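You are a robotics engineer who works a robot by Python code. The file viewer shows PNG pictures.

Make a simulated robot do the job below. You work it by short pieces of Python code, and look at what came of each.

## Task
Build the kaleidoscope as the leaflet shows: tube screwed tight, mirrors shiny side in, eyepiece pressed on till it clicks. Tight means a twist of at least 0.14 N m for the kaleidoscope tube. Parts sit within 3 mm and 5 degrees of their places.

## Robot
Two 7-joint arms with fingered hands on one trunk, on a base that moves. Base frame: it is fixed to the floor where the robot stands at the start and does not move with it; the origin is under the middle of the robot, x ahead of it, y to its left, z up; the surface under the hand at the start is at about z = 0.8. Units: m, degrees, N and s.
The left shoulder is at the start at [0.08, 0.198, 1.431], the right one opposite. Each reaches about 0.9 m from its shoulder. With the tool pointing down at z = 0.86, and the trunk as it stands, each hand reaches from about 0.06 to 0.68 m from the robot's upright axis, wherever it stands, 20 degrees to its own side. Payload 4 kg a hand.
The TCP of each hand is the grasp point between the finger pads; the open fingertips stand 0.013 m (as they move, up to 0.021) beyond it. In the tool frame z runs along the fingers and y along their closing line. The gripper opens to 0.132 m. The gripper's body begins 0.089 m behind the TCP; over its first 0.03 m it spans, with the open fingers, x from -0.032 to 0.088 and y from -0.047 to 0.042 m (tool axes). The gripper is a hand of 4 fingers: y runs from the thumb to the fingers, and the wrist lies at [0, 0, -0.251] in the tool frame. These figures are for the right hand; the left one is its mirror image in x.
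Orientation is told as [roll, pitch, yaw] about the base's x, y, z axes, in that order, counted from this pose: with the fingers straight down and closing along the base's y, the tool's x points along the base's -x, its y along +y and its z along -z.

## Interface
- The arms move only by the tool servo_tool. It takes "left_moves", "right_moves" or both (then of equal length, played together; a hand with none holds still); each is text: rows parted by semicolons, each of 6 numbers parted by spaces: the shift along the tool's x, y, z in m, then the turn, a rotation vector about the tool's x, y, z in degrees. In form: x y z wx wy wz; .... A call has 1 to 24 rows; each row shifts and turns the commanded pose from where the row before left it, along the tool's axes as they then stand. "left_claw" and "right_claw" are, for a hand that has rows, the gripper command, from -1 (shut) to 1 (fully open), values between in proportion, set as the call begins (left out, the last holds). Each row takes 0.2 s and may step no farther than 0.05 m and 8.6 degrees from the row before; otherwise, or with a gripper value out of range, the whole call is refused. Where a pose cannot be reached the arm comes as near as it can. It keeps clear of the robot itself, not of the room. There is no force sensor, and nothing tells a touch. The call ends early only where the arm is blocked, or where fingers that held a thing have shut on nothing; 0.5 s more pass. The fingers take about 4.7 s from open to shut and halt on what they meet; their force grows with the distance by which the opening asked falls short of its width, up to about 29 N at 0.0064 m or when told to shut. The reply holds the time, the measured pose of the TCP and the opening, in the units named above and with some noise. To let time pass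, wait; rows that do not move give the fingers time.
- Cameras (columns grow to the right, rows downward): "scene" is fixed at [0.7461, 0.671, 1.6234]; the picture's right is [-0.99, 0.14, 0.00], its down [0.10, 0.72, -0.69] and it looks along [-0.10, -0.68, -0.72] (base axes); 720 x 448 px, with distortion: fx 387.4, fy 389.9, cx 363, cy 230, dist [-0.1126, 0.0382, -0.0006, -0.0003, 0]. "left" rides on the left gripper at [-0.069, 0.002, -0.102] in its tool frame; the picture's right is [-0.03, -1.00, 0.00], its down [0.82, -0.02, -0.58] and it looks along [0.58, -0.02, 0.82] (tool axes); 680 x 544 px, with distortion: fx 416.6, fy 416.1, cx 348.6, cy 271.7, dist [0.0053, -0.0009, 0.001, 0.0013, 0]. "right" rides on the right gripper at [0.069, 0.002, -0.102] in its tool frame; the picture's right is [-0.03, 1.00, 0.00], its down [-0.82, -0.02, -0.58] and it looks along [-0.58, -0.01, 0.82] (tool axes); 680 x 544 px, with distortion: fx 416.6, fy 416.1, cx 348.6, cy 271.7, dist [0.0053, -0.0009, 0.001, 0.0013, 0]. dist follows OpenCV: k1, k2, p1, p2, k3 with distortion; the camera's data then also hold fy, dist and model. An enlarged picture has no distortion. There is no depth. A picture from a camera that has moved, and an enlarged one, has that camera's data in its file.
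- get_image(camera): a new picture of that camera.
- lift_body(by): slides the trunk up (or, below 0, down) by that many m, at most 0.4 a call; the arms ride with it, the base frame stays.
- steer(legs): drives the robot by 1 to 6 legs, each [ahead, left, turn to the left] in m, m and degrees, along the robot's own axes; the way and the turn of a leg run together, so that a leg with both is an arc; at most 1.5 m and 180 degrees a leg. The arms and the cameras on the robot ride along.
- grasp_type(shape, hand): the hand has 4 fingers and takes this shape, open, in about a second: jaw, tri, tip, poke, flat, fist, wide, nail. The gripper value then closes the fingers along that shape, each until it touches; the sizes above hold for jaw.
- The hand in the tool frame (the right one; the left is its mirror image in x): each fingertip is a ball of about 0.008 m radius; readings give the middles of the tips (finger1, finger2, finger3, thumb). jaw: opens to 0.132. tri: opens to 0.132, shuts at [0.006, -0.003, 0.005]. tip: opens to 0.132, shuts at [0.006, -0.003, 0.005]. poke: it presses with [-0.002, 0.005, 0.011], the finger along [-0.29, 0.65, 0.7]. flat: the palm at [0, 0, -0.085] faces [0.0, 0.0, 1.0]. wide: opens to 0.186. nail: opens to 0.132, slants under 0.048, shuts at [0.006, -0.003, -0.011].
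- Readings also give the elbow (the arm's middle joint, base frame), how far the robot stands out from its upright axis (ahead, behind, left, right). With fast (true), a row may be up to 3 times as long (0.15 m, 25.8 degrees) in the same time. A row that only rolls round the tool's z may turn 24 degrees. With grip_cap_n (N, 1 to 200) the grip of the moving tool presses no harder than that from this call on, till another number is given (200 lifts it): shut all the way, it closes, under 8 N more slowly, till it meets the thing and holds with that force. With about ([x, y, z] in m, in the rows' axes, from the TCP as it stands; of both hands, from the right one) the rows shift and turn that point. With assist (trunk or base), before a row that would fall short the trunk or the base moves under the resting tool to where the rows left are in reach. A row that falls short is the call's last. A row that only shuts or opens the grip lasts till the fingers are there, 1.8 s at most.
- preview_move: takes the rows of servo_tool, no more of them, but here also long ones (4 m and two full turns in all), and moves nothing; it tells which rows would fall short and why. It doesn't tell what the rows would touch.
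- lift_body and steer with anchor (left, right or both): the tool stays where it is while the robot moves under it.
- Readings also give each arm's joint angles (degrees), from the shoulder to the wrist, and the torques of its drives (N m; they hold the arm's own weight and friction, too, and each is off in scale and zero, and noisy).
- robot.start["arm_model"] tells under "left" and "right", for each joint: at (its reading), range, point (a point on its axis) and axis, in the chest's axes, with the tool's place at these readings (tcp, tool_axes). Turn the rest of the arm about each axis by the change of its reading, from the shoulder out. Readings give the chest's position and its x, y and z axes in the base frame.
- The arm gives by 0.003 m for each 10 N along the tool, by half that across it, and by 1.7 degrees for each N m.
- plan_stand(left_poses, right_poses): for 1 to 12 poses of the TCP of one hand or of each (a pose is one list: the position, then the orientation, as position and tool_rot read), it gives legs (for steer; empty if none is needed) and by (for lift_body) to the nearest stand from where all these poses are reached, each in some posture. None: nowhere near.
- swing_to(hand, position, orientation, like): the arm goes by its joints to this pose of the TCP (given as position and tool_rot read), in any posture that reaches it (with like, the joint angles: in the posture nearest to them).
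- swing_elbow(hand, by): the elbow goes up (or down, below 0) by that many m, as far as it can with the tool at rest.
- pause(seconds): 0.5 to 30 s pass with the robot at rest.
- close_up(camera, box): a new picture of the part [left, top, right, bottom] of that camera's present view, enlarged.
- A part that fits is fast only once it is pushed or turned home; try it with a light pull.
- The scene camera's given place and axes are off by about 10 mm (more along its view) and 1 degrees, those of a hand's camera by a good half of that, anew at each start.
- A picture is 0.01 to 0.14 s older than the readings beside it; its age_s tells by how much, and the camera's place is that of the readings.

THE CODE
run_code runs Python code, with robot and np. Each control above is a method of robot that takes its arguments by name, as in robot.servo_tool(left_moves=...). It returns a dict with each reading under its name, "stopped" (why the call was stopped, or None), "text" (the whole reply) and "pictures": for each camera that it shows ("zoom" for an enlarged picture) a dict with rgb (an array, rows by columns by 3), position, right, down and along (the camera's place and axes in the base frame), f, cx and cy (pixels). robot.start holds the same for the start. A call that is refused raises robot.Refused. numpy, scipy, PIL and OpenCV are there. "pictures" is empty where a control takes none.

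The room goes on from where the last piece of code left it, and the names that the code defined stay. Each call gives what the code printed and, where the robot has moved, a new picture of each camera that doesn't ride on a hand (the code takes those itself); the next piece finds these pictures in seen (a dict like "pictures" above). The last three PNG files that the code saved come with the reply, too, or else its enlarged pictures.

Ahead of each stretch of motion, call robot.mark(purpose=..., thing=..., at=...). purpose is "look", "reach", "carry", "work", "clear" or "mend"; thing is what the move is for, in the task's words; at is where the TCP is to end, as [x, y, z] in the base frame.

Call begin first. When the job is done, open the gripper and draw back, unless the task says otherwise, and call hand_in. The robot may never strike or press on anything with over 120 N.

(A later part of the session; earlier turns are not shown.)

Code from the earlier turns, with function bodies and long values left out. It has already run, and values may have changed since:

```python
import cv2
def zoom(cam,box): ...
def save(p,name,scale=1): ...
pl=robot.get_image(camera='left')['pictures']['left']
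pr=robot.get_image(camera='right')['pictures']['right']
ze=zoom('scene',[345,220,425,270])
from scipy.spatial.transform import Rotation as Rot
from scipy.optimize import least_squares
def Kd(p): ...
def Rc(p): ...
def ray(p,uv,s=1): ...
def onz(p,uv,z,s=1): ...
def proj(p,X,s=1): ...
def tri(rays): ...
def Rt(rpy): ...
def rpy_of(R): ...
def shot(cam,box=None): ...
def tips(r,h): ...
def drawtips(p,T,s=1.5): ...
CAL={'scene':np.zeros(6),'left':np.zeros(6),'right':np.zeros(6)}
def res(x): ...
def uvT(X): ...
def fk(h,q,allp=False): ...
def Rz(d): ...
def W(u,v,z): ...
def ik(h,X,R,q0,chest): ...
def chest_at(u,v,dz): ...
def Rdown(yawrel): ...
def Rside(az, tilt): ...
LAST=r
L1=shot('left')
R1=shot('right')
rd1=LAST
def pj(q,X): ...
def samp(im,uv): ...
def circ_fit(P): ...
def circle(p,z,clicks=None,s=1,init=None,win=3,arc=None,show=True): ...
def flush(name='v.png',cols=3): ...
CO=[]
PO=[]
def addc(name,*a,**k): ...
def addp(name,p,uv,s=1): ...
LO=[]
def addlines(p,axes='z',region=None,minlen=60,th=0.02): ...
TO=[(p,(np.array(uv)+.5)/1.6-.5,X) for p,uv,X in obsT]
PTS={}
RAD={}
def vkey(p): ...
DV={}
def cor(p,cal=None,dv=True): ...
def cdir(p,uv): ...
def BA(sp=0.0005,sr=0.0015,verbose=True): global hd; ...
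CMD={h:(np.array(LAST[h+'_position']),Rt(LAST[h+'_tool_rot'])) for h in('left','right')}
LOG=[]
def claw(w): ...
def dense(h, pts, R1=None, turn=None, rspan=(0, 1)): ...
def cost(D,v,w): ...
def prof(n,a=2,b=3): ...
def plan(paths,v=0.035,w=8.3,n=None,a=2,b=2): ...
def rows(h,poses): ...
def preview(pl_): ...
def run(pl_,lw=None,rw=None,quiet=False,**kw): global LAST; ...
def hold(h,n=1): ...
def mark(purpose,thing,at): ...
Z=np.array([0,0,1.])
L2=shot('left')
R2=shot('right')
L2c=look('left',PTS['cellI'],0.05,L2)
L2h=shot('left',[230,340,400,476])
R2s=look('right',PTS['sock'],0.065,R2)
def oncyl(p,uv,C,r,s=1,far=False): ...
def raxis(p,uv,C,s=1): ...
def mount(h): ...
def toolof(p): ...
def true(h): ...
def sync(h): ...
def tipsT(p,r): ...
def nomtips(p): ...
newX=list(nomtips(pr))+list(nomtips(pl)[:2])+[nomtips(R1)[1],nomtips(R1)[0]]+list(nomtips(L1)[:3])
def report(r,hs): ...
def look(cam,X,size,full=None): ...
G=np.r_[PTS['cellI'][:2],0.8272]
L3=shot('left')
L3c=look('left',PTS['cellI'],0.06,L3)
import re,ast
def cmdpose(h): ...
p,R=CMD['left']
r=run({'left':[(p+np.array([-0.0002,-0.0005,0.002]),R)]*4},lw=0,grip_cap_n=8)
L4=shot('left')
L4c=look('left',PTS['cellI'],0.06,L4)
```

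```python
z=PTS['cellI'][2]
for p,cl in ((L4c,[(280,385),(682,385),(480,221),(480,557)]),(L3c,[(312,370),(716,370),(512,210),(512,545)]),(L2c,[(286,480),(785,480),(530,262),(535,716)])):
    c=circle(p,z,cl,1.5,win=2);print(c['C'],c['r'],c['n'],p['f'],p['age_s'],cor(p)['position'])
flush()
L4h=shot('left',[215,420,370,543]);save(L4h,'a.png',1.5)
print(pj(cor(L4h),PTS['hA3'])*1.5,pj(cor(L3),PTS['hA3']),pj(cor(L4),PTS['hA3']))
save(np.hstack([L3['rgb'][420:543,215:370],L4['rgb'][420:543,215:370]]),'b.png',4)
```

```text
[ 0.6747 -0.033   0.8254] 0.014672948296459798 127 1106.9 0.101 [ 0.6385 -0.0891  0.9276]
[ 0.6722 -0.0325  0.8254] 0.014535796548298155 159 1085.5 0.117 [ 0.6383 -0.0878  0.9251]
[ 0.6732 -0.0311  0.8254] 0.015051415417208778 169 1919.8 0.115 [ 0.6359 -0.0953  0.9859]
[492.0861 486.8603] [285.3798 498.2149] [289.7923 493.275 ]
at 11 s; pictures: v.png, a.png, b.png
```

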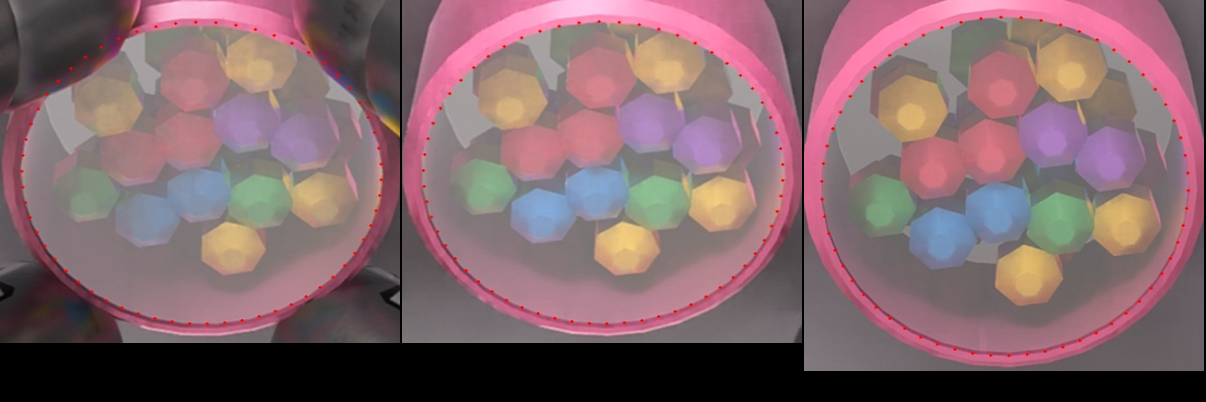

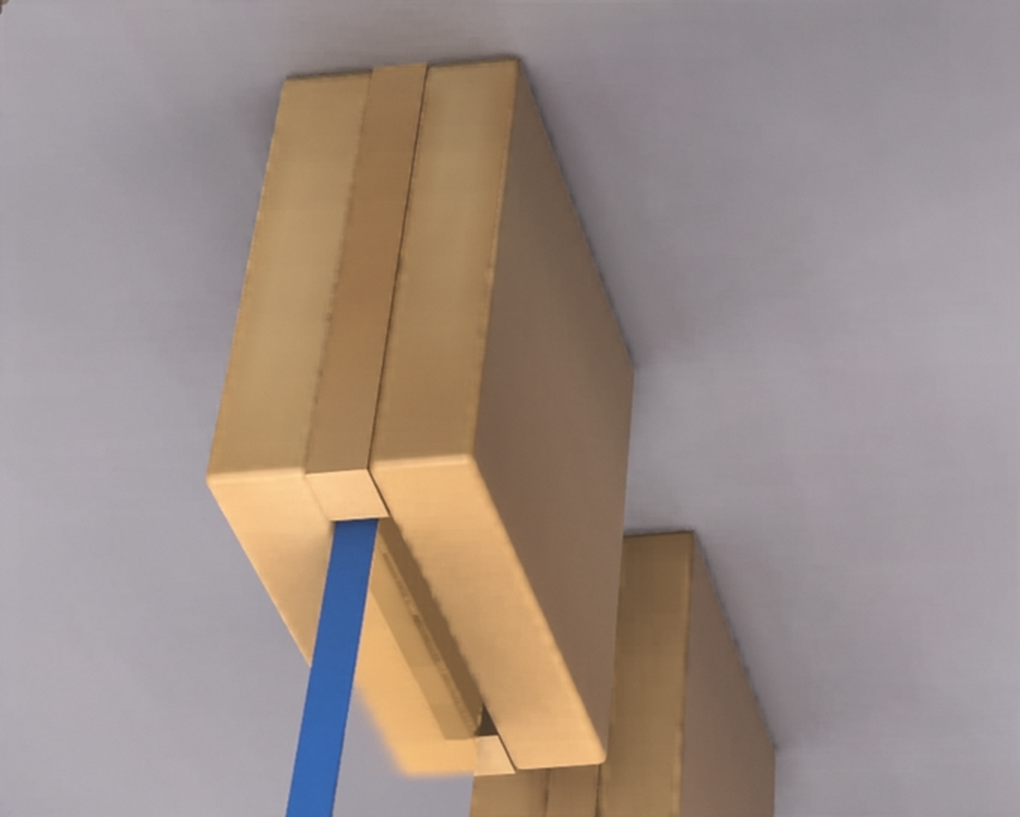

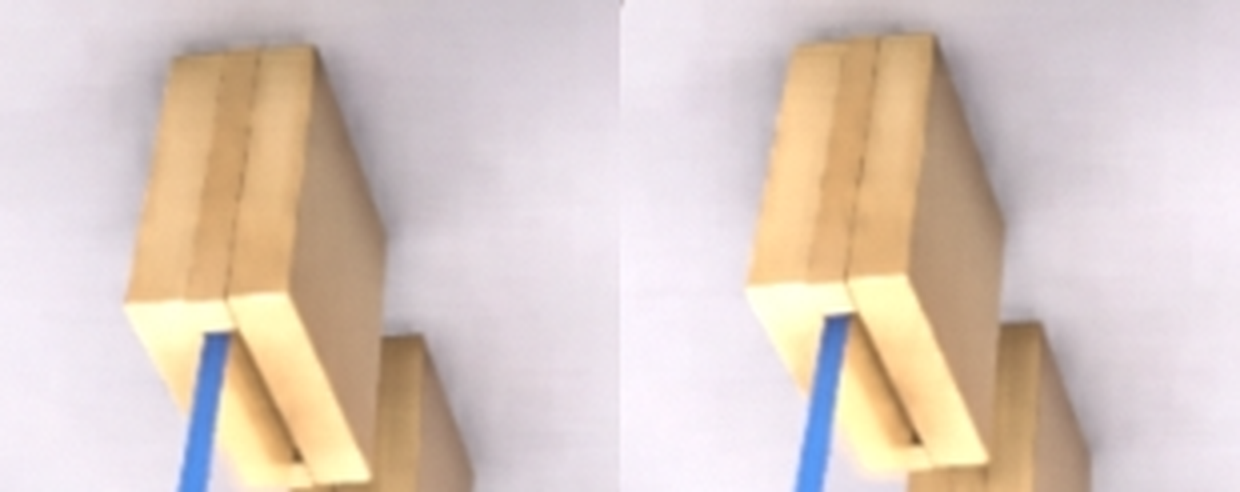

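```python
def exactcmd(h,n=14,seed=0):
    rng=np.random.default_rng(seed);D=[]
    for i in range(n):
        d=np.r_[rng.uniform(-.04,.04,2),rng.uniform(-.09,0)];w=np.array([0,0,rng.uniform(-20,160)])
        t=robot.preview_move(**{h+'_moves':' '.join(f'{x:.6f}' for x in np.r_[d,w])})['text']
        m=re.search(r'\[\[.*\]\]',t)
        if m and 'every row' in t: D.append((d,Rot.from_rotvec(np.radians(w)).as_matrix(),np.array(ast.literal_eval(m.group(0)))))
    p0,Ra=CMD[h];F0=np.array(LAST[h+'_fingertips'])
    def res(x):
        p=p0+x[:3];R=Rot.from_rotvec(x[3:6]).as_matrix()@Ra;F=F0+x[6:].reshape(4,3)
        return np.r_[np.concatenate([(p+R@d+F@(R@M).T-T).ravel() for d,M,T in D])/3e-4,x[6:]/5e-4]
    f=least_squares(res,np.zeros(18),x_scale=1e-3);x=f.x
    print(h,len(D),'d',(x[:3]*1e3).round(2),np.degrees(x[3:6]).round(2),'rms',np.sqrt(np.mean(f.fun**2)).round(2),(x[6:]*1e3).round(1))
    return p0+x[:3],Rot.from_rotvec(x[3:6]).as_matrix()@Ra
import time
t0=time.time()
eL=exactcmd('left',24); eR=exactcmd('right',24); print(time.time()-t0)
print(eL[0],rpy_of(eL[1]),eR[0],rpy_of(eR[1]))
for l in LOG: print(l['r']['right_position'],l['r']['right_tool_rot'],l['r']['chest position'],l['r']['right_joint torques'])
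print(toolof(R2)[0],true('right')[0])
R4s=look('right',PTS['sock'],0.065);R4s_=dict(R4s)
for k in('position','right','down','along'):R4s_[k]=R2s[k]
c=circle(R4s_,PTS['step'][2],init=[*PTS['step'][:2],RAD['step']],win=12,show=False);print(c['C'],c['r'],PTS['step'])
```

```text
left 24 d [ 1.05  0.8  -0.91] [-0.15 -0.18 -0.1 ] rms 0.96 [-0.5  0.2  0.4  0.3  0.4  0.7 -0.3  0.4 -0.8 -0.2  0.6 -0.4]
right 24 d [0.58 1.22 0.89] [ 0.06 -0.08 -0.06] rms 0.92 [-0.2  0.3  0.6  0.2  0.   0.2 -0.1  0.8 -0.5 -0.2 -0.7 -0.4]
6.647707223892212
[ 0.674  -0.0308  0.8283] [   0.2291   -0.0261 -122.7389] [ 0.3093 -0.3952  0.8654] [  -0.0085   72.0714 -167.6942]
[0.3098, -0.3954, 0.8662] [-0.1, 72.1, -167.7] [0.1295, -0.0256, 1.4381] [0.23, 2.56, 7.11, 4.36, 0.73, 0.01, -0.08]
[0.3096, -0.3955, 0.8663] [-0.1, 72.1, -167.8] [0.1297, -0.0257, 1.4381] [0.18, 2.36, 7.58, 4.15, 0.76, -0.09, -0.05]
[0.3094, -0.3955, 0.8663] [-0.1, 72.1, -167.7] [0.1294, -0.0256, 1.4381] [0.05, 2.36, 7.45, 4.24, 0.74, 0.04, -0.04]
[ 0.3087 -0.3964  0.8645] [ 0.3083 -0.3966  0.8645]
[ 0.424  -0.3707  0.8302] 0.03187218592559839 [ 0.4238 -0.3709  0.8302]
at 11 s; pictures: scene, 142_zoom.png
```

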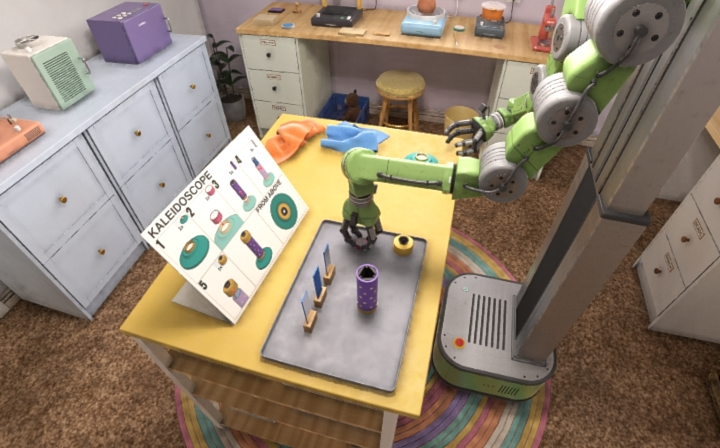

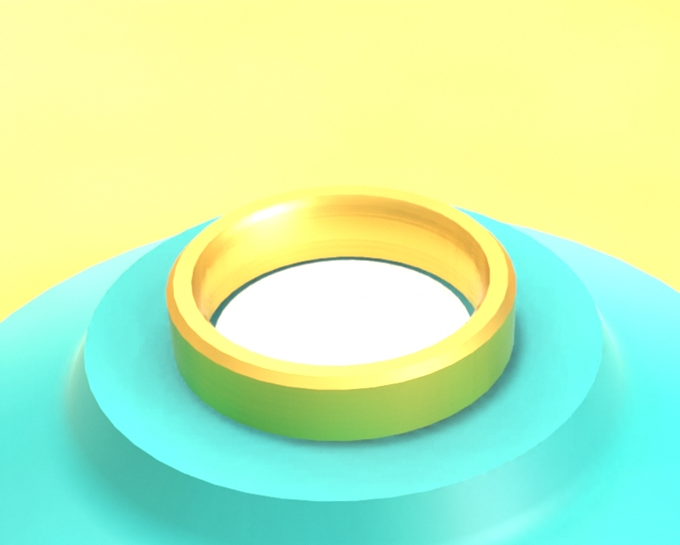

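```python
def H(pr_): T=np.eye(4);T[:3,3]=pr_[0];T[:3,:3]=pr_[1];return T
def unH(T): return T[:3,3].copy(),T[:3,:3].copy()
def rdpose(r,h): return np.array(r[h+'_position']),Rt(r[h+'_tool_rot'])
def avg(ps): return np.mean([p for p,R in ps],0),Rot.from_matrix([R for p,R in ps]).mean().as_matrix()
def setpose(p,T):
    m,M=mount(p['cam']);p['position']=T[0]+T[1]@m;R=T[1]@M;p['right'],p['down'],p['along']=R.T;p['_R']=R
AL=H(eL)@np.linalg.inv(H(CMD['left']));AR=H(eR)@np.linalg.inv(H(CMD['right']))
cL2=AL@H(toolof(L2));cR2=AR@H(toolof(R2))
cL1=cL2@np.linalg.inv(H(LOG[0]['cmd']['left']))@H(rdpose(rd1,'left'));cR1=cR2@np.linalg.inv(H(LOG[0]['cmd']['right']))@H(rdpose(rd1,'right'))
cL3=AL@H(LOG[1]['cmd']['left'])
F={}
for p,r,c in ((pl,robot.start,None),(pr,robot.start,None),(L1,rd1,cL1),(R1,rd1,cR1),(L2,LOG[0]['r'],cL2),(R2,LOG[0]['r'],cR2),(L3,LOG[1]['r'],cL3),(L4,LOG[2]['r'],H(eL))):
    ps=[toolof(p),rdpose(r,p['cam'])]+([unH(c)] if c is not None else []);a=avg(ps);F[vkey(p)]=a
    print(p['cam'],[((x[0]-a[0])*1e3).round(1).tolist() for x in ps],[np.degrees(Rot.from_matrix(x[1]@a[1].T).as_rotvec()).round(2).tolist() for x in ps])
addp('hA3',L4h,(473,456),1.5);addp('hA2',L4h,(605,763),1.5);addp('hA4',L4h,(207,477),1.5);addp('hA4',L2h,(240,321),1.5);addp('hA5',L4h,(517,57),1.5);addp('hA5',L2h,(452,68),1.5)
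addp('hA3',L3,(215+290.5/4-.5,420+293.5/4-.5))
allp={id(p):p for p in [c['p'] for n,c in CO]+[o[1] for o in PO]+[l[0] for l in LO]+[v for v in globals().values() if isinstance(v,dict) and 'rgb' in v and 'cam' in v]}
for p in allp.values():
    k=vkey(p)
    if k in F: setpose(p,F[k])
CMD['left']=eL;CMD['right']=eR
CONTACT={'left':False,'right':False}
_rawshot=shot
def shot(cam,box=None):
    p=_rawshot(cam,box)
    if cam!='scene':
        p['raw']=toolof(p);p['meas']=avg([p['raw'],rdpose(LAST,cam)])
        setpose(p,avg([p['raw'],rdpose(LAST,cam)]+([] if CONTACT[cam] else [CMD[cam]])))
    return p
def true(h): return shot(h)['meas']
newX=list(nomtips(pr))+list(nomtips(pl)[:2])+[nomtips(R1)[1],nomtips(R1)[0]]+list(nomtips(L1)[:3])
TO[:]=[(p,uv,X) for (p,uv,_),X in zip(TO,newX)]
DV.clear();BA(sp=0.0006,sr=0.0012)
for p in (L1,L2,L3,L4,pr,R1,R2): print(p['cam'],(Rc(p)@DV[vkey(p)][3:]*1e3).round(1),np.degrees(Rc(p)@DV[vkey(p)][:3]).round(2))
```

```text
left [[-0.9, -0.7, -0.4], [0.9, 0.7, 0.4]] [[0.05, 0.1, 0.0], [-0.05, -0.1, -0.0]]
right [[-0.0, -0.4, -0.3], [0.0, 0.4, 0.3]] [[-0.03, 0.01, -0.02], [0.03, -0.01, 0.02]]
left [[0.2, -0.4, 0.3], [1.0, 0.5, -0.2], [-1.2, -0.1, -0.1]] [[-0.11, 0.05, 0.01], [0.05, -0.01, -0.03], [0.06, -0.04, 0.02]]
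right [[0.1, -0.6, 0.4], [1.3, -0.0, -0.5], [-1.4, 0.6, 0.1]] [[-0.02, 0.06, -0.02], [0.0, 0.01, 0.03], [0.02, -0.06, -0.01]]
left [[-1.2, -0.8, 0.5], [1.5, 0.7, -0.1], [-0.3, 0.1, -0.4]] [[0.09, 0.04, 0.0], [-0.04, 0.11, 0.09], [-0.05, -0.14, -0.09]]
right [[-0.5, -0.7, -0.8], [0.5, 0.3, 0.8], [0.0, 0.5, 0.0]] [[-0.05, 0.06, 0.01], [0.04, -0.04, 0.03], [0.01, -0.02, -0.05]]
left [[-0.3, -0.3, -1.1], [-0.3, 0.6, 0.9], [0.6, -0.3, 0.2]] [[-0.04, -0.06, 0.12], [-0.05, 0.09, 0.11], [0.08, -0.03, -0.23]]
left [[-0.2, -0.8, -0.6], [0.1, 0.7, 0.3], [0.1, 0.1, 0.2]] [[0.01, -0.02, -0.02], [-0.09, 0.03, 0.18], [0.09, -0.01, -0.16]]
scene [-0.54 -0.79 -0.23] [-10.7   0.8   6.2] sd [0.03 0.04 0.04] [0.9 0.7 1.3]
left [0.04 0.39 0.4 ] [-0.1 -0.3  1.9] sd [0.08 0.07 0.07] [0.5 1.  0.7]
right [-0.43  0.36  0.22] [2.4 2.7 0.8] sd [0.1  0.09 0.09] [0.5 0.8 1.4]
room yaw -22.684207656637703 rms [0.25, 0.47, 1.15, 0.28]
bad [] []
view rms [0.031 0.018 0.012] [0.29 0.32 0.15]
Af [0.765  0.0289 0.9001] [0.6949 0.3212] [ 1.1 66.3 74.8] 0
An [0.7768 0.057  0.9001] [0.695  0.3516] [ 2.3 64.6 76.3] 0
Bf [0.7915 0.1171 0.9272] [0.6854 0.4127] [0.5 0.9 1.6] 0
Bn [0.8031 0.1445 0.9275] [0.6855 0.4425] [0.5 0.8 1.5] 0
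Cf [0.8186 0.1814 0.9276] [0.6856 0.4826] [0.5 0.7 1.5] 0
Cn [0.83   0.2088 0.9277] [0.6857 0.5122] [0.5 0.6 1.4] 0
cellI [ 0.6736 -0.0315  0.8246] [0.6338 0.2302] [0.4 0.7 1.1] 0.01501
cup [ 0.5624 -0.0061  0.8424] [0.5215 0.2109] [0.4 0.6 1.1] 0.01447
eyeT [ 0.5624 -0.0061  0.8344] [0.5215 0.2108] [0.4 0.6 1.1] 0.02598
floor [ 0.4243 -0.3703  0.8308] [ 0.5341 -0.1784] [0.5 0.4 0.6] 0.01599
hA1 [0.7851 0.0834 0.8366] [0.6925 0.3792] [0.5 1.1 1.9] 0
hA2 [0.7688 0.0893 0.8365] [0.6752 0.3784] [0.5 0.6 1.1] 0
hA3 [0.7519 0.0495 0.8362] [0.6749 0.3351] [0.5 0.6 1.1] 0
hA4 [0.7677 0.0421 0.8365] [0.6924 0.3344] [0.9 1.  1.2] 0
hA5 [0.7519 0.0493 0.807 ] [0.675  0.3349] [0.9 1.1 1.5] 0
hB1 [0.8123 0.1481 0.837 ] [0.6927 0.4494] [0.5 0.8 1.8] 0
hB2 [0.796  0.1549 0.8377] [0.675  0.4494] [0.5 0.8 1.7] 0
hB3 [0.779  0.1137 0.836 ] [0.6752 0.4048] [0.5 0.6 1.1] 0
hC1 [0.8393 0.2124 0.8376] [0.6929 0.5191] [0.6 0.6 1.6] 0
hC2 [0.823  0.2193 0.8379] [0.6751 0.5192] [0.6 0.6 1.6] 0
sock [ 0.4243 -0.3703  0.8386] [ 0.5341 -0.1784] [0.5 0.4 0.6] 0.02001
step [ 0.4243 -0.3703  0.8306] [ 0.5341 -0.1784] [0.5 0.4 0.6] 0.03187
tubeO [0.6848 0.1599 0.9375] [0.5705 0.4112] [0.5 0.7 1.3] 0.02427
left [-0.2  0.2 -0.2] [-0.04 -0.04  0.01]
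left [-0.4 -0.5 -0.4] [-0.01  0.   -0.  ]
left [ 0.6 -0.1  0.4] [-0.01 -0.01 -0.01]
left [-0.4  0.4  0.1] [0.01 0.01 0.03]
right [-0.   0.  -0.2] [ 0.01 -0.   -0.  ]
right [ 0.  -0.   0.2] [-0.01 -0.01  0.  ]
right [ 0. -0. -0.] [ 0. -0. -0.]
at 11 s; pictures: none, as the robot has not moved
```

```python
def intool(p,X):
    # point seen in a hand picture -> tool frame (independent of the pose noise)
    q=cor(p);q0=cor(p,dv=False);Xw=q0['position']+q0['_R']@(q['_R'].T@(X-q['position']));T=toolof(p);return T[1].T@(Xw-T[0])
c=circle(L4c,PTS['cellI'][2],[(280,385),(682,385),(480,221),(480,557)],1.5,win=2,show=False);cellT=intool(L4c,c['C']);print(cellT,c['r'])
B=PTS['sock'].copy();Rb=Rdown(-150)
Xh=np.r_[B[:2],B[2]+0.007+0.018]-Rb@cellT
p0=CMD['left'][0]
mark('carry','bead cell',Xh)
r=run(plan({'left':dense('left',[np.r_[p0[:2],0.86],np.r_[p0[:2],0.90],np.r_[Xh[:2],0.905],Xh],Rb,rspan=(0.08,0.9))},v=0.04,a=3,b=4))
L5=shot('left');L5c=look('left',B+0.012*Z,0.075,L5);R5c=look('right',B+0.008*Z,0.065)
save(L5,'l.png');save(L5c,'a.png',1.5);save(R5c,'b.png',1.5)
```

```text
[-0.0002  0.0015  0.0036] 0.014950239868400515
left t 13.3 pos [ 0.4758 -0.2987  0.8977] err mm [51.5 70.1 30.5] deg [ 0.05 -0.26  6.43] read-true [-0.4  0.3 -1.1] w 0.0001 
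   q [-42.2, 20.4, 2.7, 75.5, 137.8, 121.9, 126.9] tq [0.89, 12.72, 12.56, 8.94, 0.19, -0.19, -0.08] trunk [-0.842, -0.002]
STOPPED stopped in row 12 (left hand): the held thing left the tool; the commanded pose is now the measured one clock: 13.3
left_position: [0.4754, -0.2984, 0.8966]
left_tool_rot: [0.0, 0.2, -166.2]
left_grip_width: 0.0001
left_shape: jaw
left_fingertips: [[-0.0179, 0.0069, 0.0057], [0.0177, 0.0063, 0.0049], [0.0175, -0.0067, 0.0055], [-0.0191, -0.0053, 0.0053]]
left_joint angles: [-42.2, 20.4, 2.7, 75.5, 137.8, 121.9, 126.9]
left_joint torques: [0.89, 12.72, 12.56, 8.94, 0.19, -0.19, -0.08]
left_elbow: [0.3435, -0.02, 1.1333]
right_position: [0.3078, -0.3963, 0.8648]
right_tool_rot: [-0.4, 72.1, -167.8]
right_grip_width: 0.056
right_shape: jaw
right_fingertips: [[0.0182, 0.0358, 0.0044], [-0.0182, 0.0361, 0.0049], [-0.018, -0.0367, 0.0055], [0.0182, -0.0353, 0.0055]]
right_joint angles: [81.1, -35.2, 52.2, 37.2, 102.7, -123.4, 0.3]
right_joint torques: [0.01, 1.5, 7.45, 4.48, 0.77, -0.04, -0.02]
right_elbow: [0.1301, -0.226, 1.1482]
left joints allow a turn about the tool's z of: [300.0, -40.0]
trunk travel left (down, up): [-0.842, -0.002]
robot x, y, heading: [0.131, -0.0247, -23.1]
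stands out: [0.479, 0.275, 0.291, 0.469]
chest position: [0.1293, -0.0292, 1.4368]
chest axes: [[0.9212, -0.3892, -0.0012], [0.3892, 0.9212, 0.0021], [0.0003, -0.0025, 1.0]]
stopped in row 12 (left hand): the held thing left the tool; the commanded pose is now the measured one
at 13 s; pictures: scene, l.png, a.png, b.png
```

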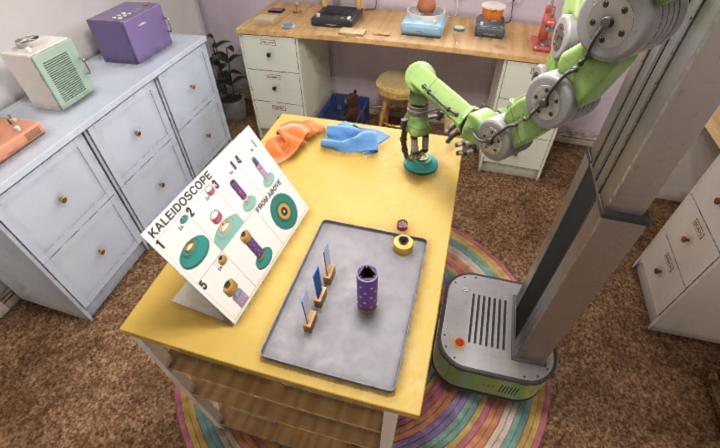

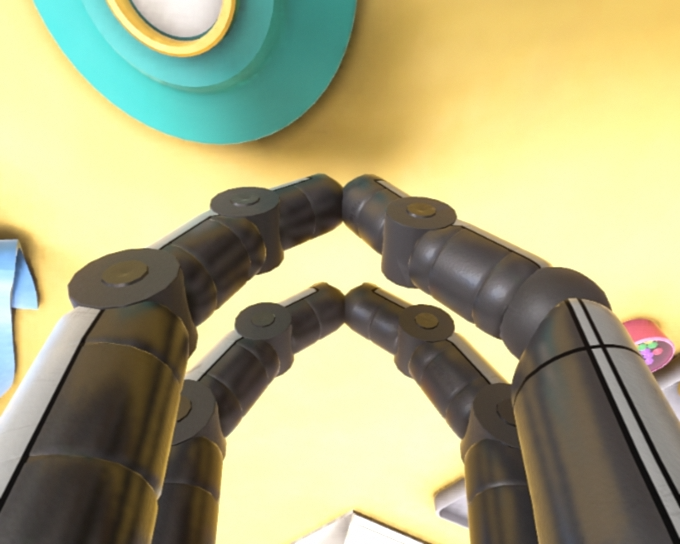

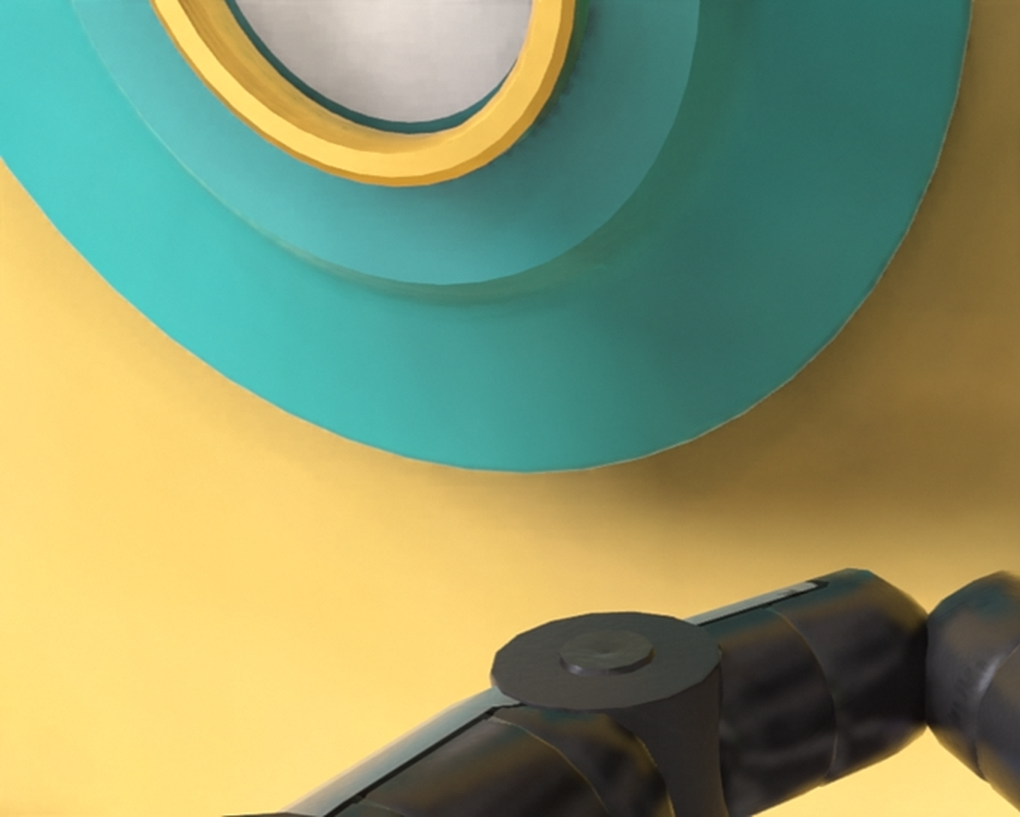

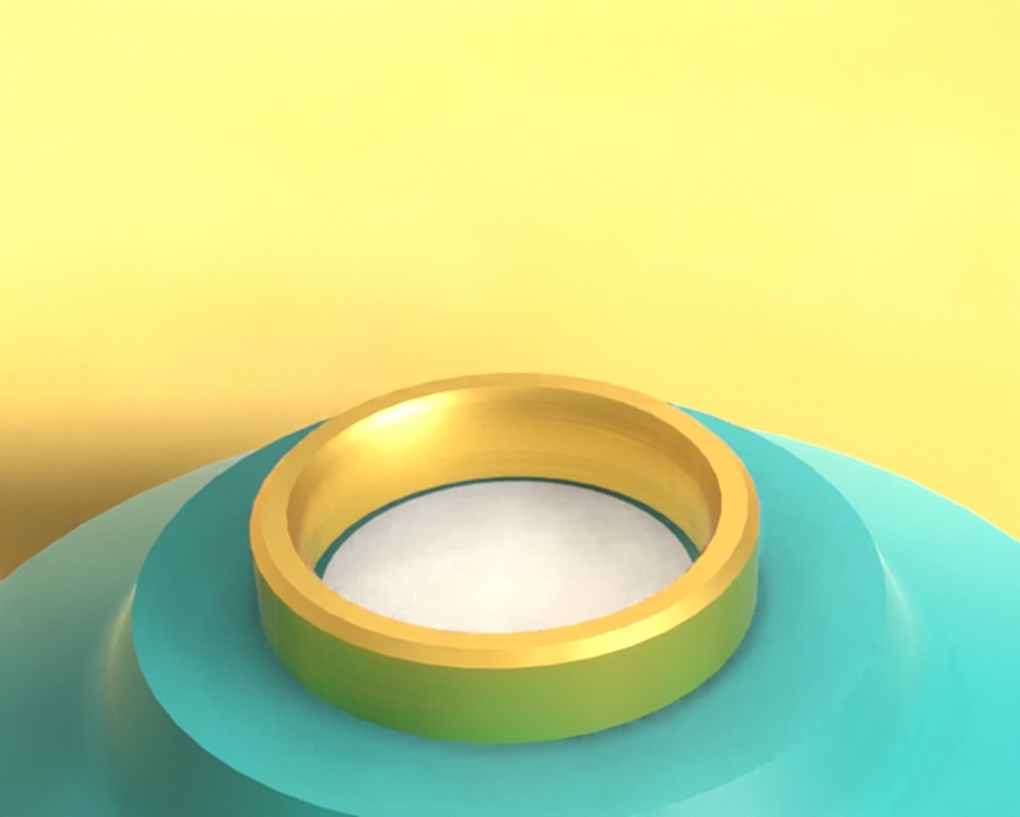

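```python
CMD['left']=true('left');CMD['left']=exactcmd('left',24);print(CMD['left'][0],rpy_of(CMD['left'][1]))
CMD['right']=exactcmd('right',24)
zc=shot('scene',[360,208,440,258]);save(zc,'a.png',1.6)
L5=shot('left');L5d=shot('left',[566,300,679,390]);save(L5d,'b.png',1.2)
L5c=look('left',B+0.012*Z,0.075,L5)
c=circle(zc,PTS['eyeT'][2],init=[*PTS['eyeT'][:2],RAD['eyeT']],win=8,show=False);print(c['C']-PTS['eyeT'],c['n'])
```

```text
left 24 d [0.51 0.74 0.09] [-0.14  0.1  -0.01] rms 0.93 [-0.2  0.2  0.4  0.3 -0.4  0.1  0.5 -0.4 -0.4  0.1  0.3 -0.1]
[ 0.4763 -0.298   0.8978] [   0.1044    0.1353 -166.2233]
right 24 d [-0.8  -0.26 -0.41] [-0.02  0.    0.04] rms 0.96 [-0.1  0.2  0.6  0.2 -0.2  0.1  0.   0.7 -0.3 -0.2 -0.7 -0.4]
[0.0002 0.0001 0.    ] 180
at 13 s; pictures: scene, a.png, b.png
```

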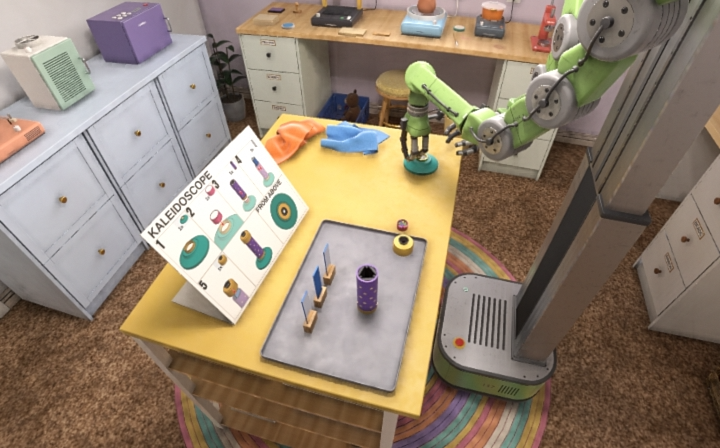

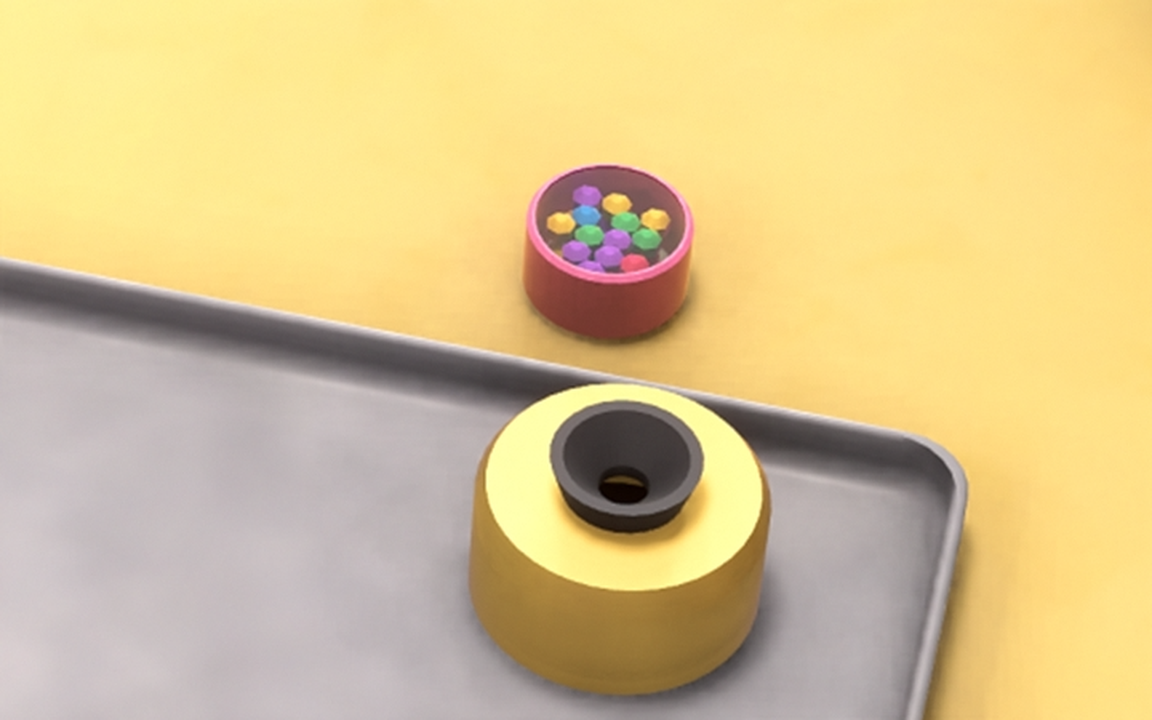

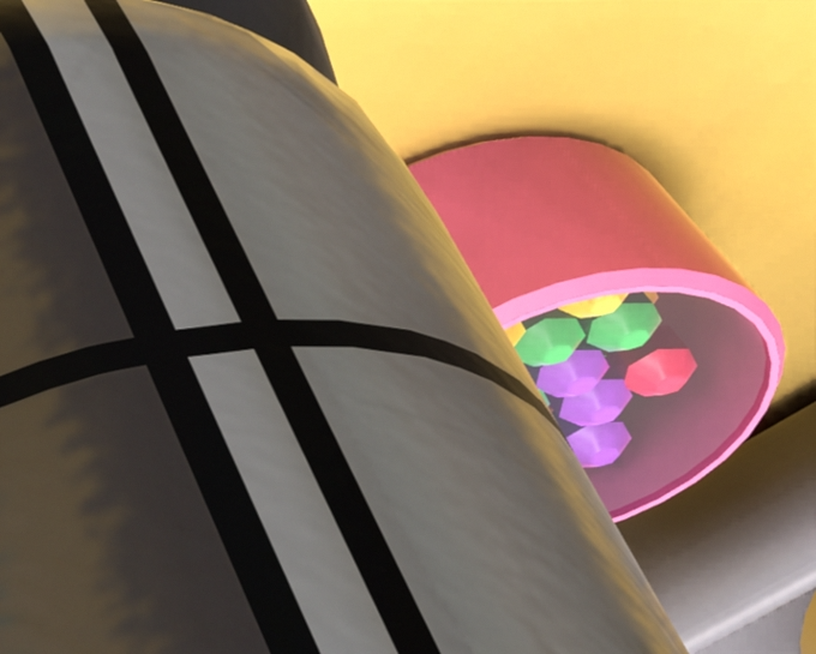

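```python
for n,a,b,c in [('green',(363,523),(379,402),(181,319)),('yellow',(405,397),(412,309),(214,290)),('yellow2',(697,552),(644,422),(276,356)),('purple',(678,462),(627,356),(284,333))]:
    print(n,tri([ray(cor(L2c),a,1.5),ray(cor(L3c),b,1.5),ray(cor(ze),c,1.6)]))
addc('sock',L5c,PTS['sock'][2],[(165,5),(250,110),(400,172),(510,120),(561,10)],1.5,win=4)
addc('step',L5c,PTS['step'][2],[(72,5),(150,135),(440,285),(620,190),(697,10)],1.5,win=4)
addc('cell2',zc,0.821,[(536,220),(685,222),(610,168),(610,273)],1.6,win=2)
addc('cell2',L5d,0.821,[(510,324),(640,288),(769,355),(720,455),(620,517)],1.2,win=2)
BA(sp=0.0006,sr=0.0012,verbose=False);flush(cols=4)
print(PTS['cell2'],uvT(PTS['cell2']),RAD['cell2'],PTS['cellI'],PTS['sock'],CAL)
for n,a,b in [('red',(668,378),(635,261)),('purple',(604,449),(592,267)),('green',(629,330),(647,236))]:
    print(n,tri([ray(cor(L5d),a,1.2),ray(cor(zc),b,1.6)]))
print('tray edge',uvT(onz(cor(zc),(610,378),0.812,1.6)))
a=cv2.resize(ze['rgb'][140:285,80:220],None,fx=5,fy=5,interpolation=cv2.INTER_CUBIC);b=cv2.resize(zc['rgb'][85:230,310:450],None,fx=5,fy=5,interpolation=cv2.INTER_CUBIC)
save(np.hstack([a,b]),'a.png')
save(shot('scene',[185,180,255,230]),'b.png',1.6)
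```

```text
green (array([ 0.6843, -0.0341,  0.8206]), [0.00027117463057686384, 0.00023737205923231961, 0.0001497042026680257])
yellow (array([ 0.6772, -0.04  ,  0.8213]), [0.0002817802151760989, 0.00016717324572122224, 0.00024255431345040528])
yellow2 (array([ 0.6674, -0.0218,  0.821 ]), [0.00015280255141943556, 0.00014336263381650334, 2.5318288631912513e-05])
purple (array([ 0.6654, -0.0277,  0.8208]), [0.00014563047959002524, 0.0002542798769355235, 0.0003293174439854457])
sock left [ 0.4292 -0.3868  0.8386] 0.02109 4
step left [ 0.4288 -0.3893  0.8306] 0.03462 7
cell2 scene [ 0.5475 -0.0878  0.821 ] 0.015 180
cell2 left [ 0.5461 -0.0896  0.821 ] 0.01491 97
[ 0.547  -0.089   0.8195] [0.5391 0.1285] 0.014977069748090498 [ 0.6735 -0.0317  0.8241] [ 0.4243 -0.3702  0.8387] {'scene': array([-0.0094, -0.0138, -0.004 , -0.0106,  0.0009,  0.006 ]), 'left': array([ 0.0005,  0.0065,  0.0074, -0.0001, -0.0007,  0.0022]), 'right': array([-0.0074,  0.0064,  0.004 ,  0.0025,  0.003 , -0.0002])}
red (array([ 0.5436, -0.0801,  0.8159]), [1.993249423027976e-05, 1.993249423018279e-05])
purple (array([ 0.5525, -0.0796,  0.816 ]), [1.8161469323442364e-05, 1.8161469323130415e-05])
green (array([ 0.5397, -0.0868,  0.8156]), [2.5476915669019498e-05, 2.54769156689761e-05])
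tray edge [0.5317 0.1643]
at 13 s; pictures: v.png, a.png, b.png
```

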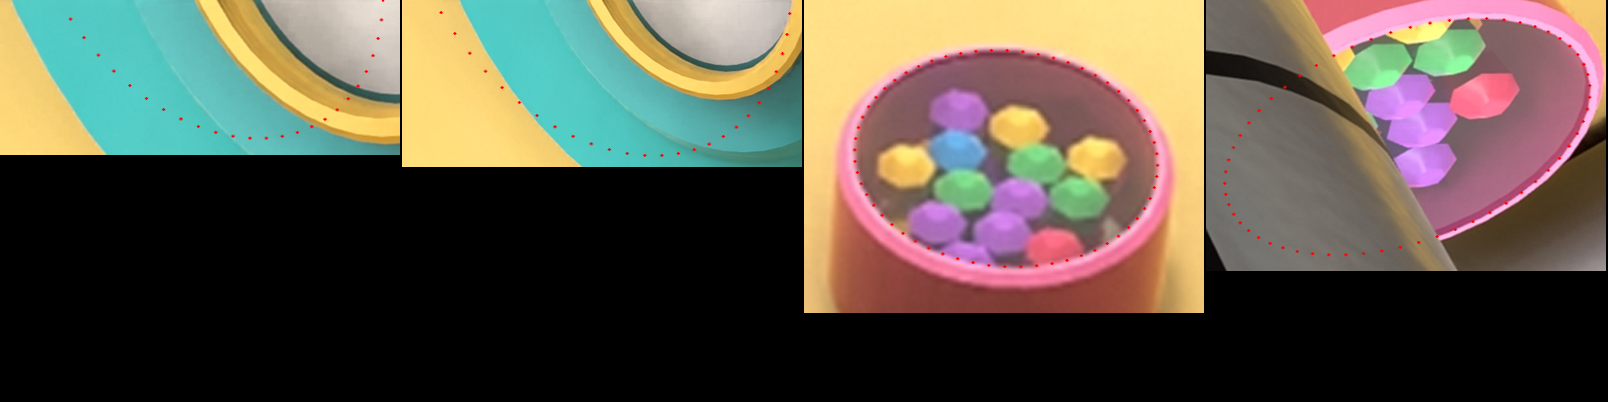

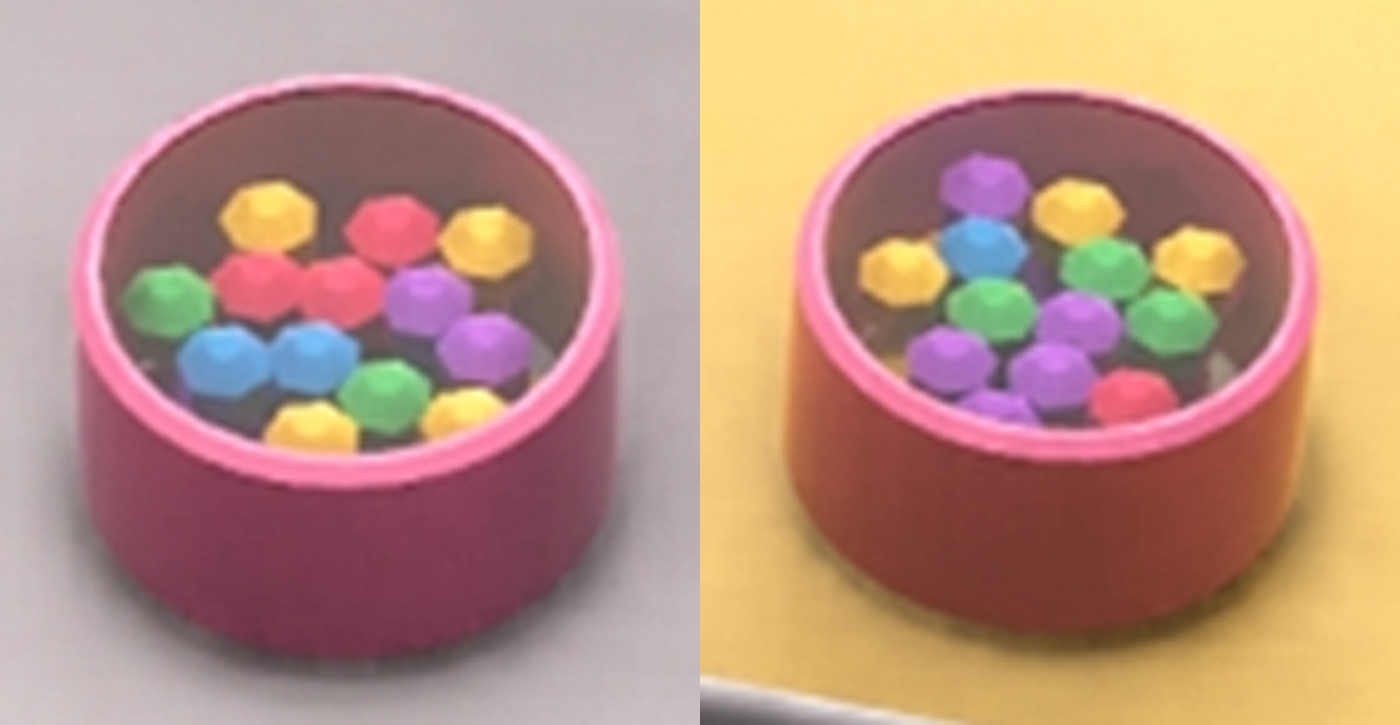

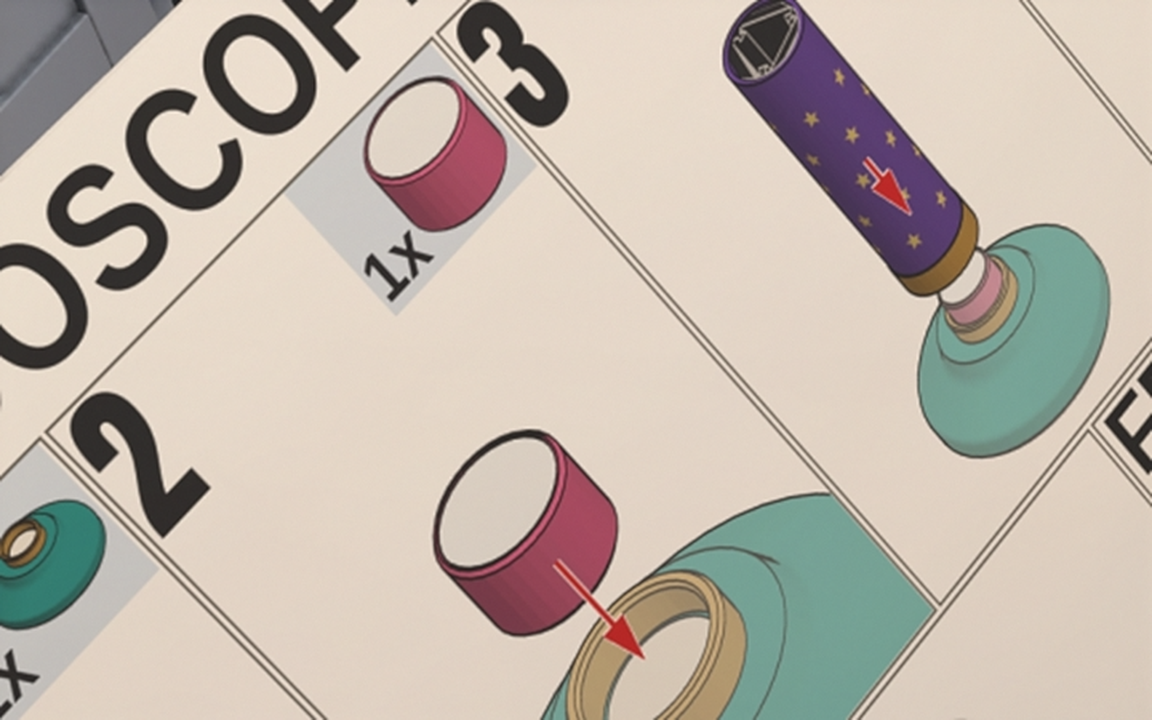

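```python
CO[:]=[(n,c) for n,c in CO if c['p'] is not L5c]
addc('sock',L5c,PTS['sock'][2],init=[*PTS['sock'][:2],RAD['sock']],win=4)
addc('step',L5c,PTS['step'][2],init=[*PTS['step'][:2],RAD['step']],win=10)
flush()
mark('mend','bead cell',PTS['cell2'])
r=robot.grasp_type(shape='tri',hand='left');LAST=r;LOG.append(dict(r=r,cmd=dict(CMD),cams={}));report(r,['left']);print(r['left_fingertips'])
save(shot('left'),'l.png');save(look('scene',CMD['left'][0]+0.03*Z,0.2),'s.png',1.5)
```

```text
sock left [ 0.4251 -0.37    0.8387] 0.0203 74
step left [ 0.4249 -0.3702  0.8306] 0.03252 74
left t 14.2 pos [ 0.4754 -0.2987  0.8974] err mm [-1.  -0.8 -0.4] deg [ 0.11 -0.02  0.05] read-true [-0.4  0.2  0.8] w 0.1213 
   q [-42.3, 20.4, 2.7, 75.5, 137.9, 121.9, 127.0] tq [0.26, 12.56, 12.49, 9.02, 0.15, -0.13, -0.02] trunk [-0.842, -0.002]
[[-0.0181, 0.0681, 0.0084], [0.0172, 0.0723, 0.0067], [0.0185, -0.0698, 0.0065], [-0.0193, -0.0714, 0.006]]
at 14 s; pictures: scene, v.png, l.png, s.png
```

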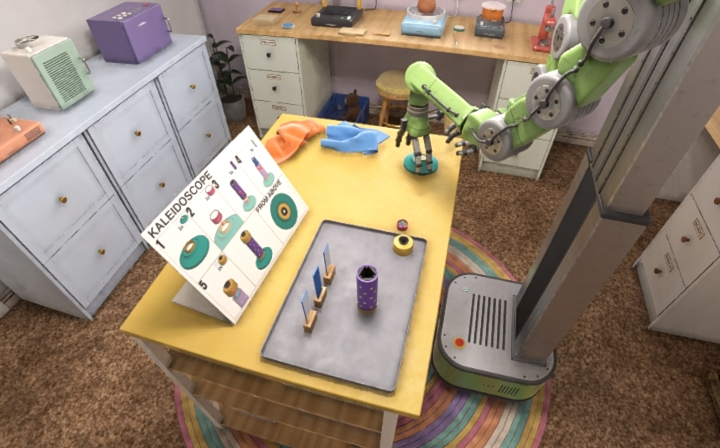

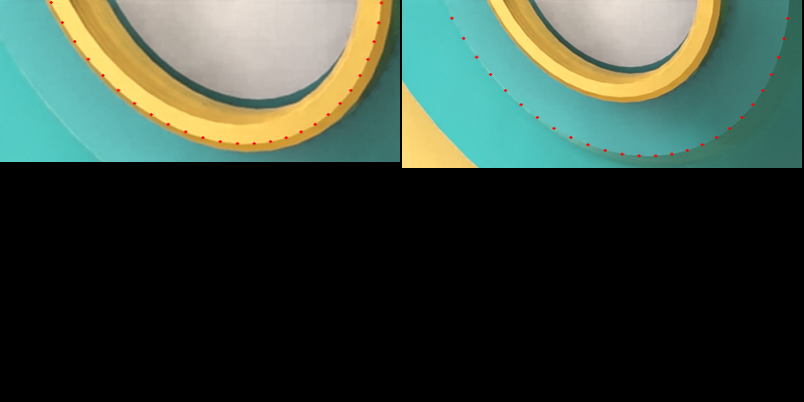

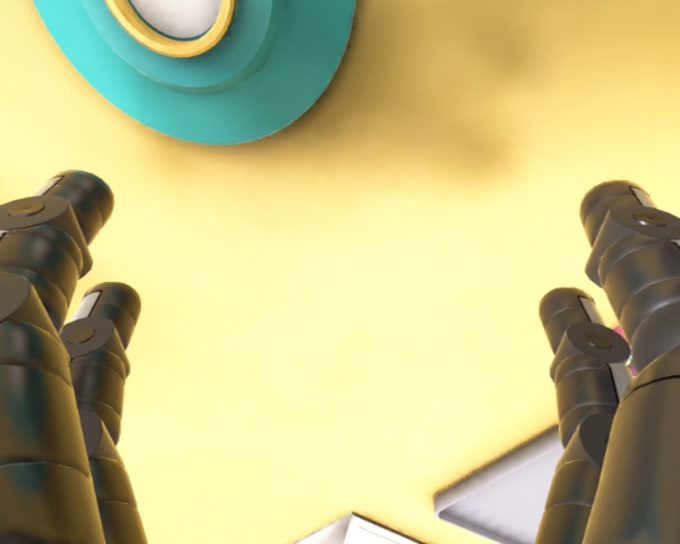

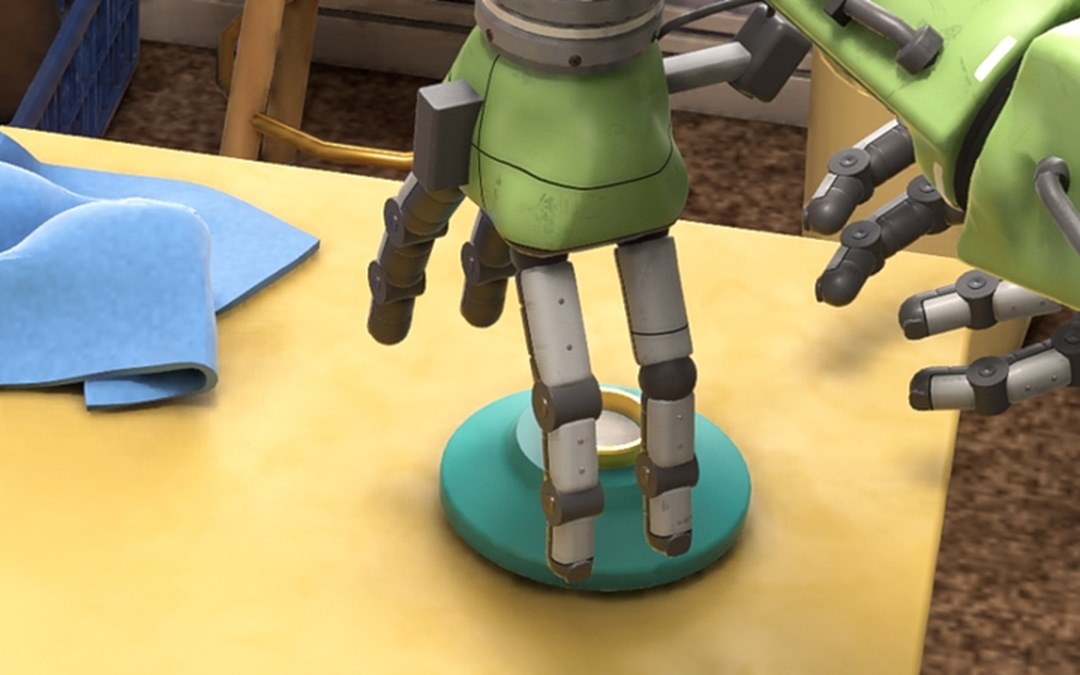

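```python
BA(sp=0.0006,sr=0.0012,verbose=False)
Rg=Rdown(-87);C=PTS['cell2'].copy();X=np.r_[C[:2],0.85]-Rg@np.array([-0.006,0,0.005])
mark('mend','bead cell',X)
r=run(plan({'left':dense('left',[np.r_[X[:2],0.895],X],Rg)},v=0.03,n=13),lw=0.05)
print(r['left_fingertips'])
L6=shot('left');save(L6,'l.png');L6c=look('left',C,0.05,L6);save(L6c,'c.png');save(look('scene',CMD['left'][0]+0.01*Z,0.17),'s.png',1.5)
```

```text
left t 18.2 pos [ 0.5484 -0.0818  0.8554] err mm [-0.4  1.9  0.4] deg [-0.08  0.17 -0.06] read-true [-0.4  0.1  0.5] w 0.05 
   q [-14.5, -2.4, 3.1, 96.8, 139.0, 120.7, 156.5] tq [-0.09, 7.38, 9.53, 8.69, 0.18, -0.1, -0.04] trunk [-0.842, -0.002]
[[-0.0178, 0.0324, 0.0047], [0.0181, 0.0327, 0.0044], [0.018, -0.0327, 0.0048], [-0.019, -0.0328, 0.0049]]
at 18 s; pictures: scene, l.png, c.png, s.png
```

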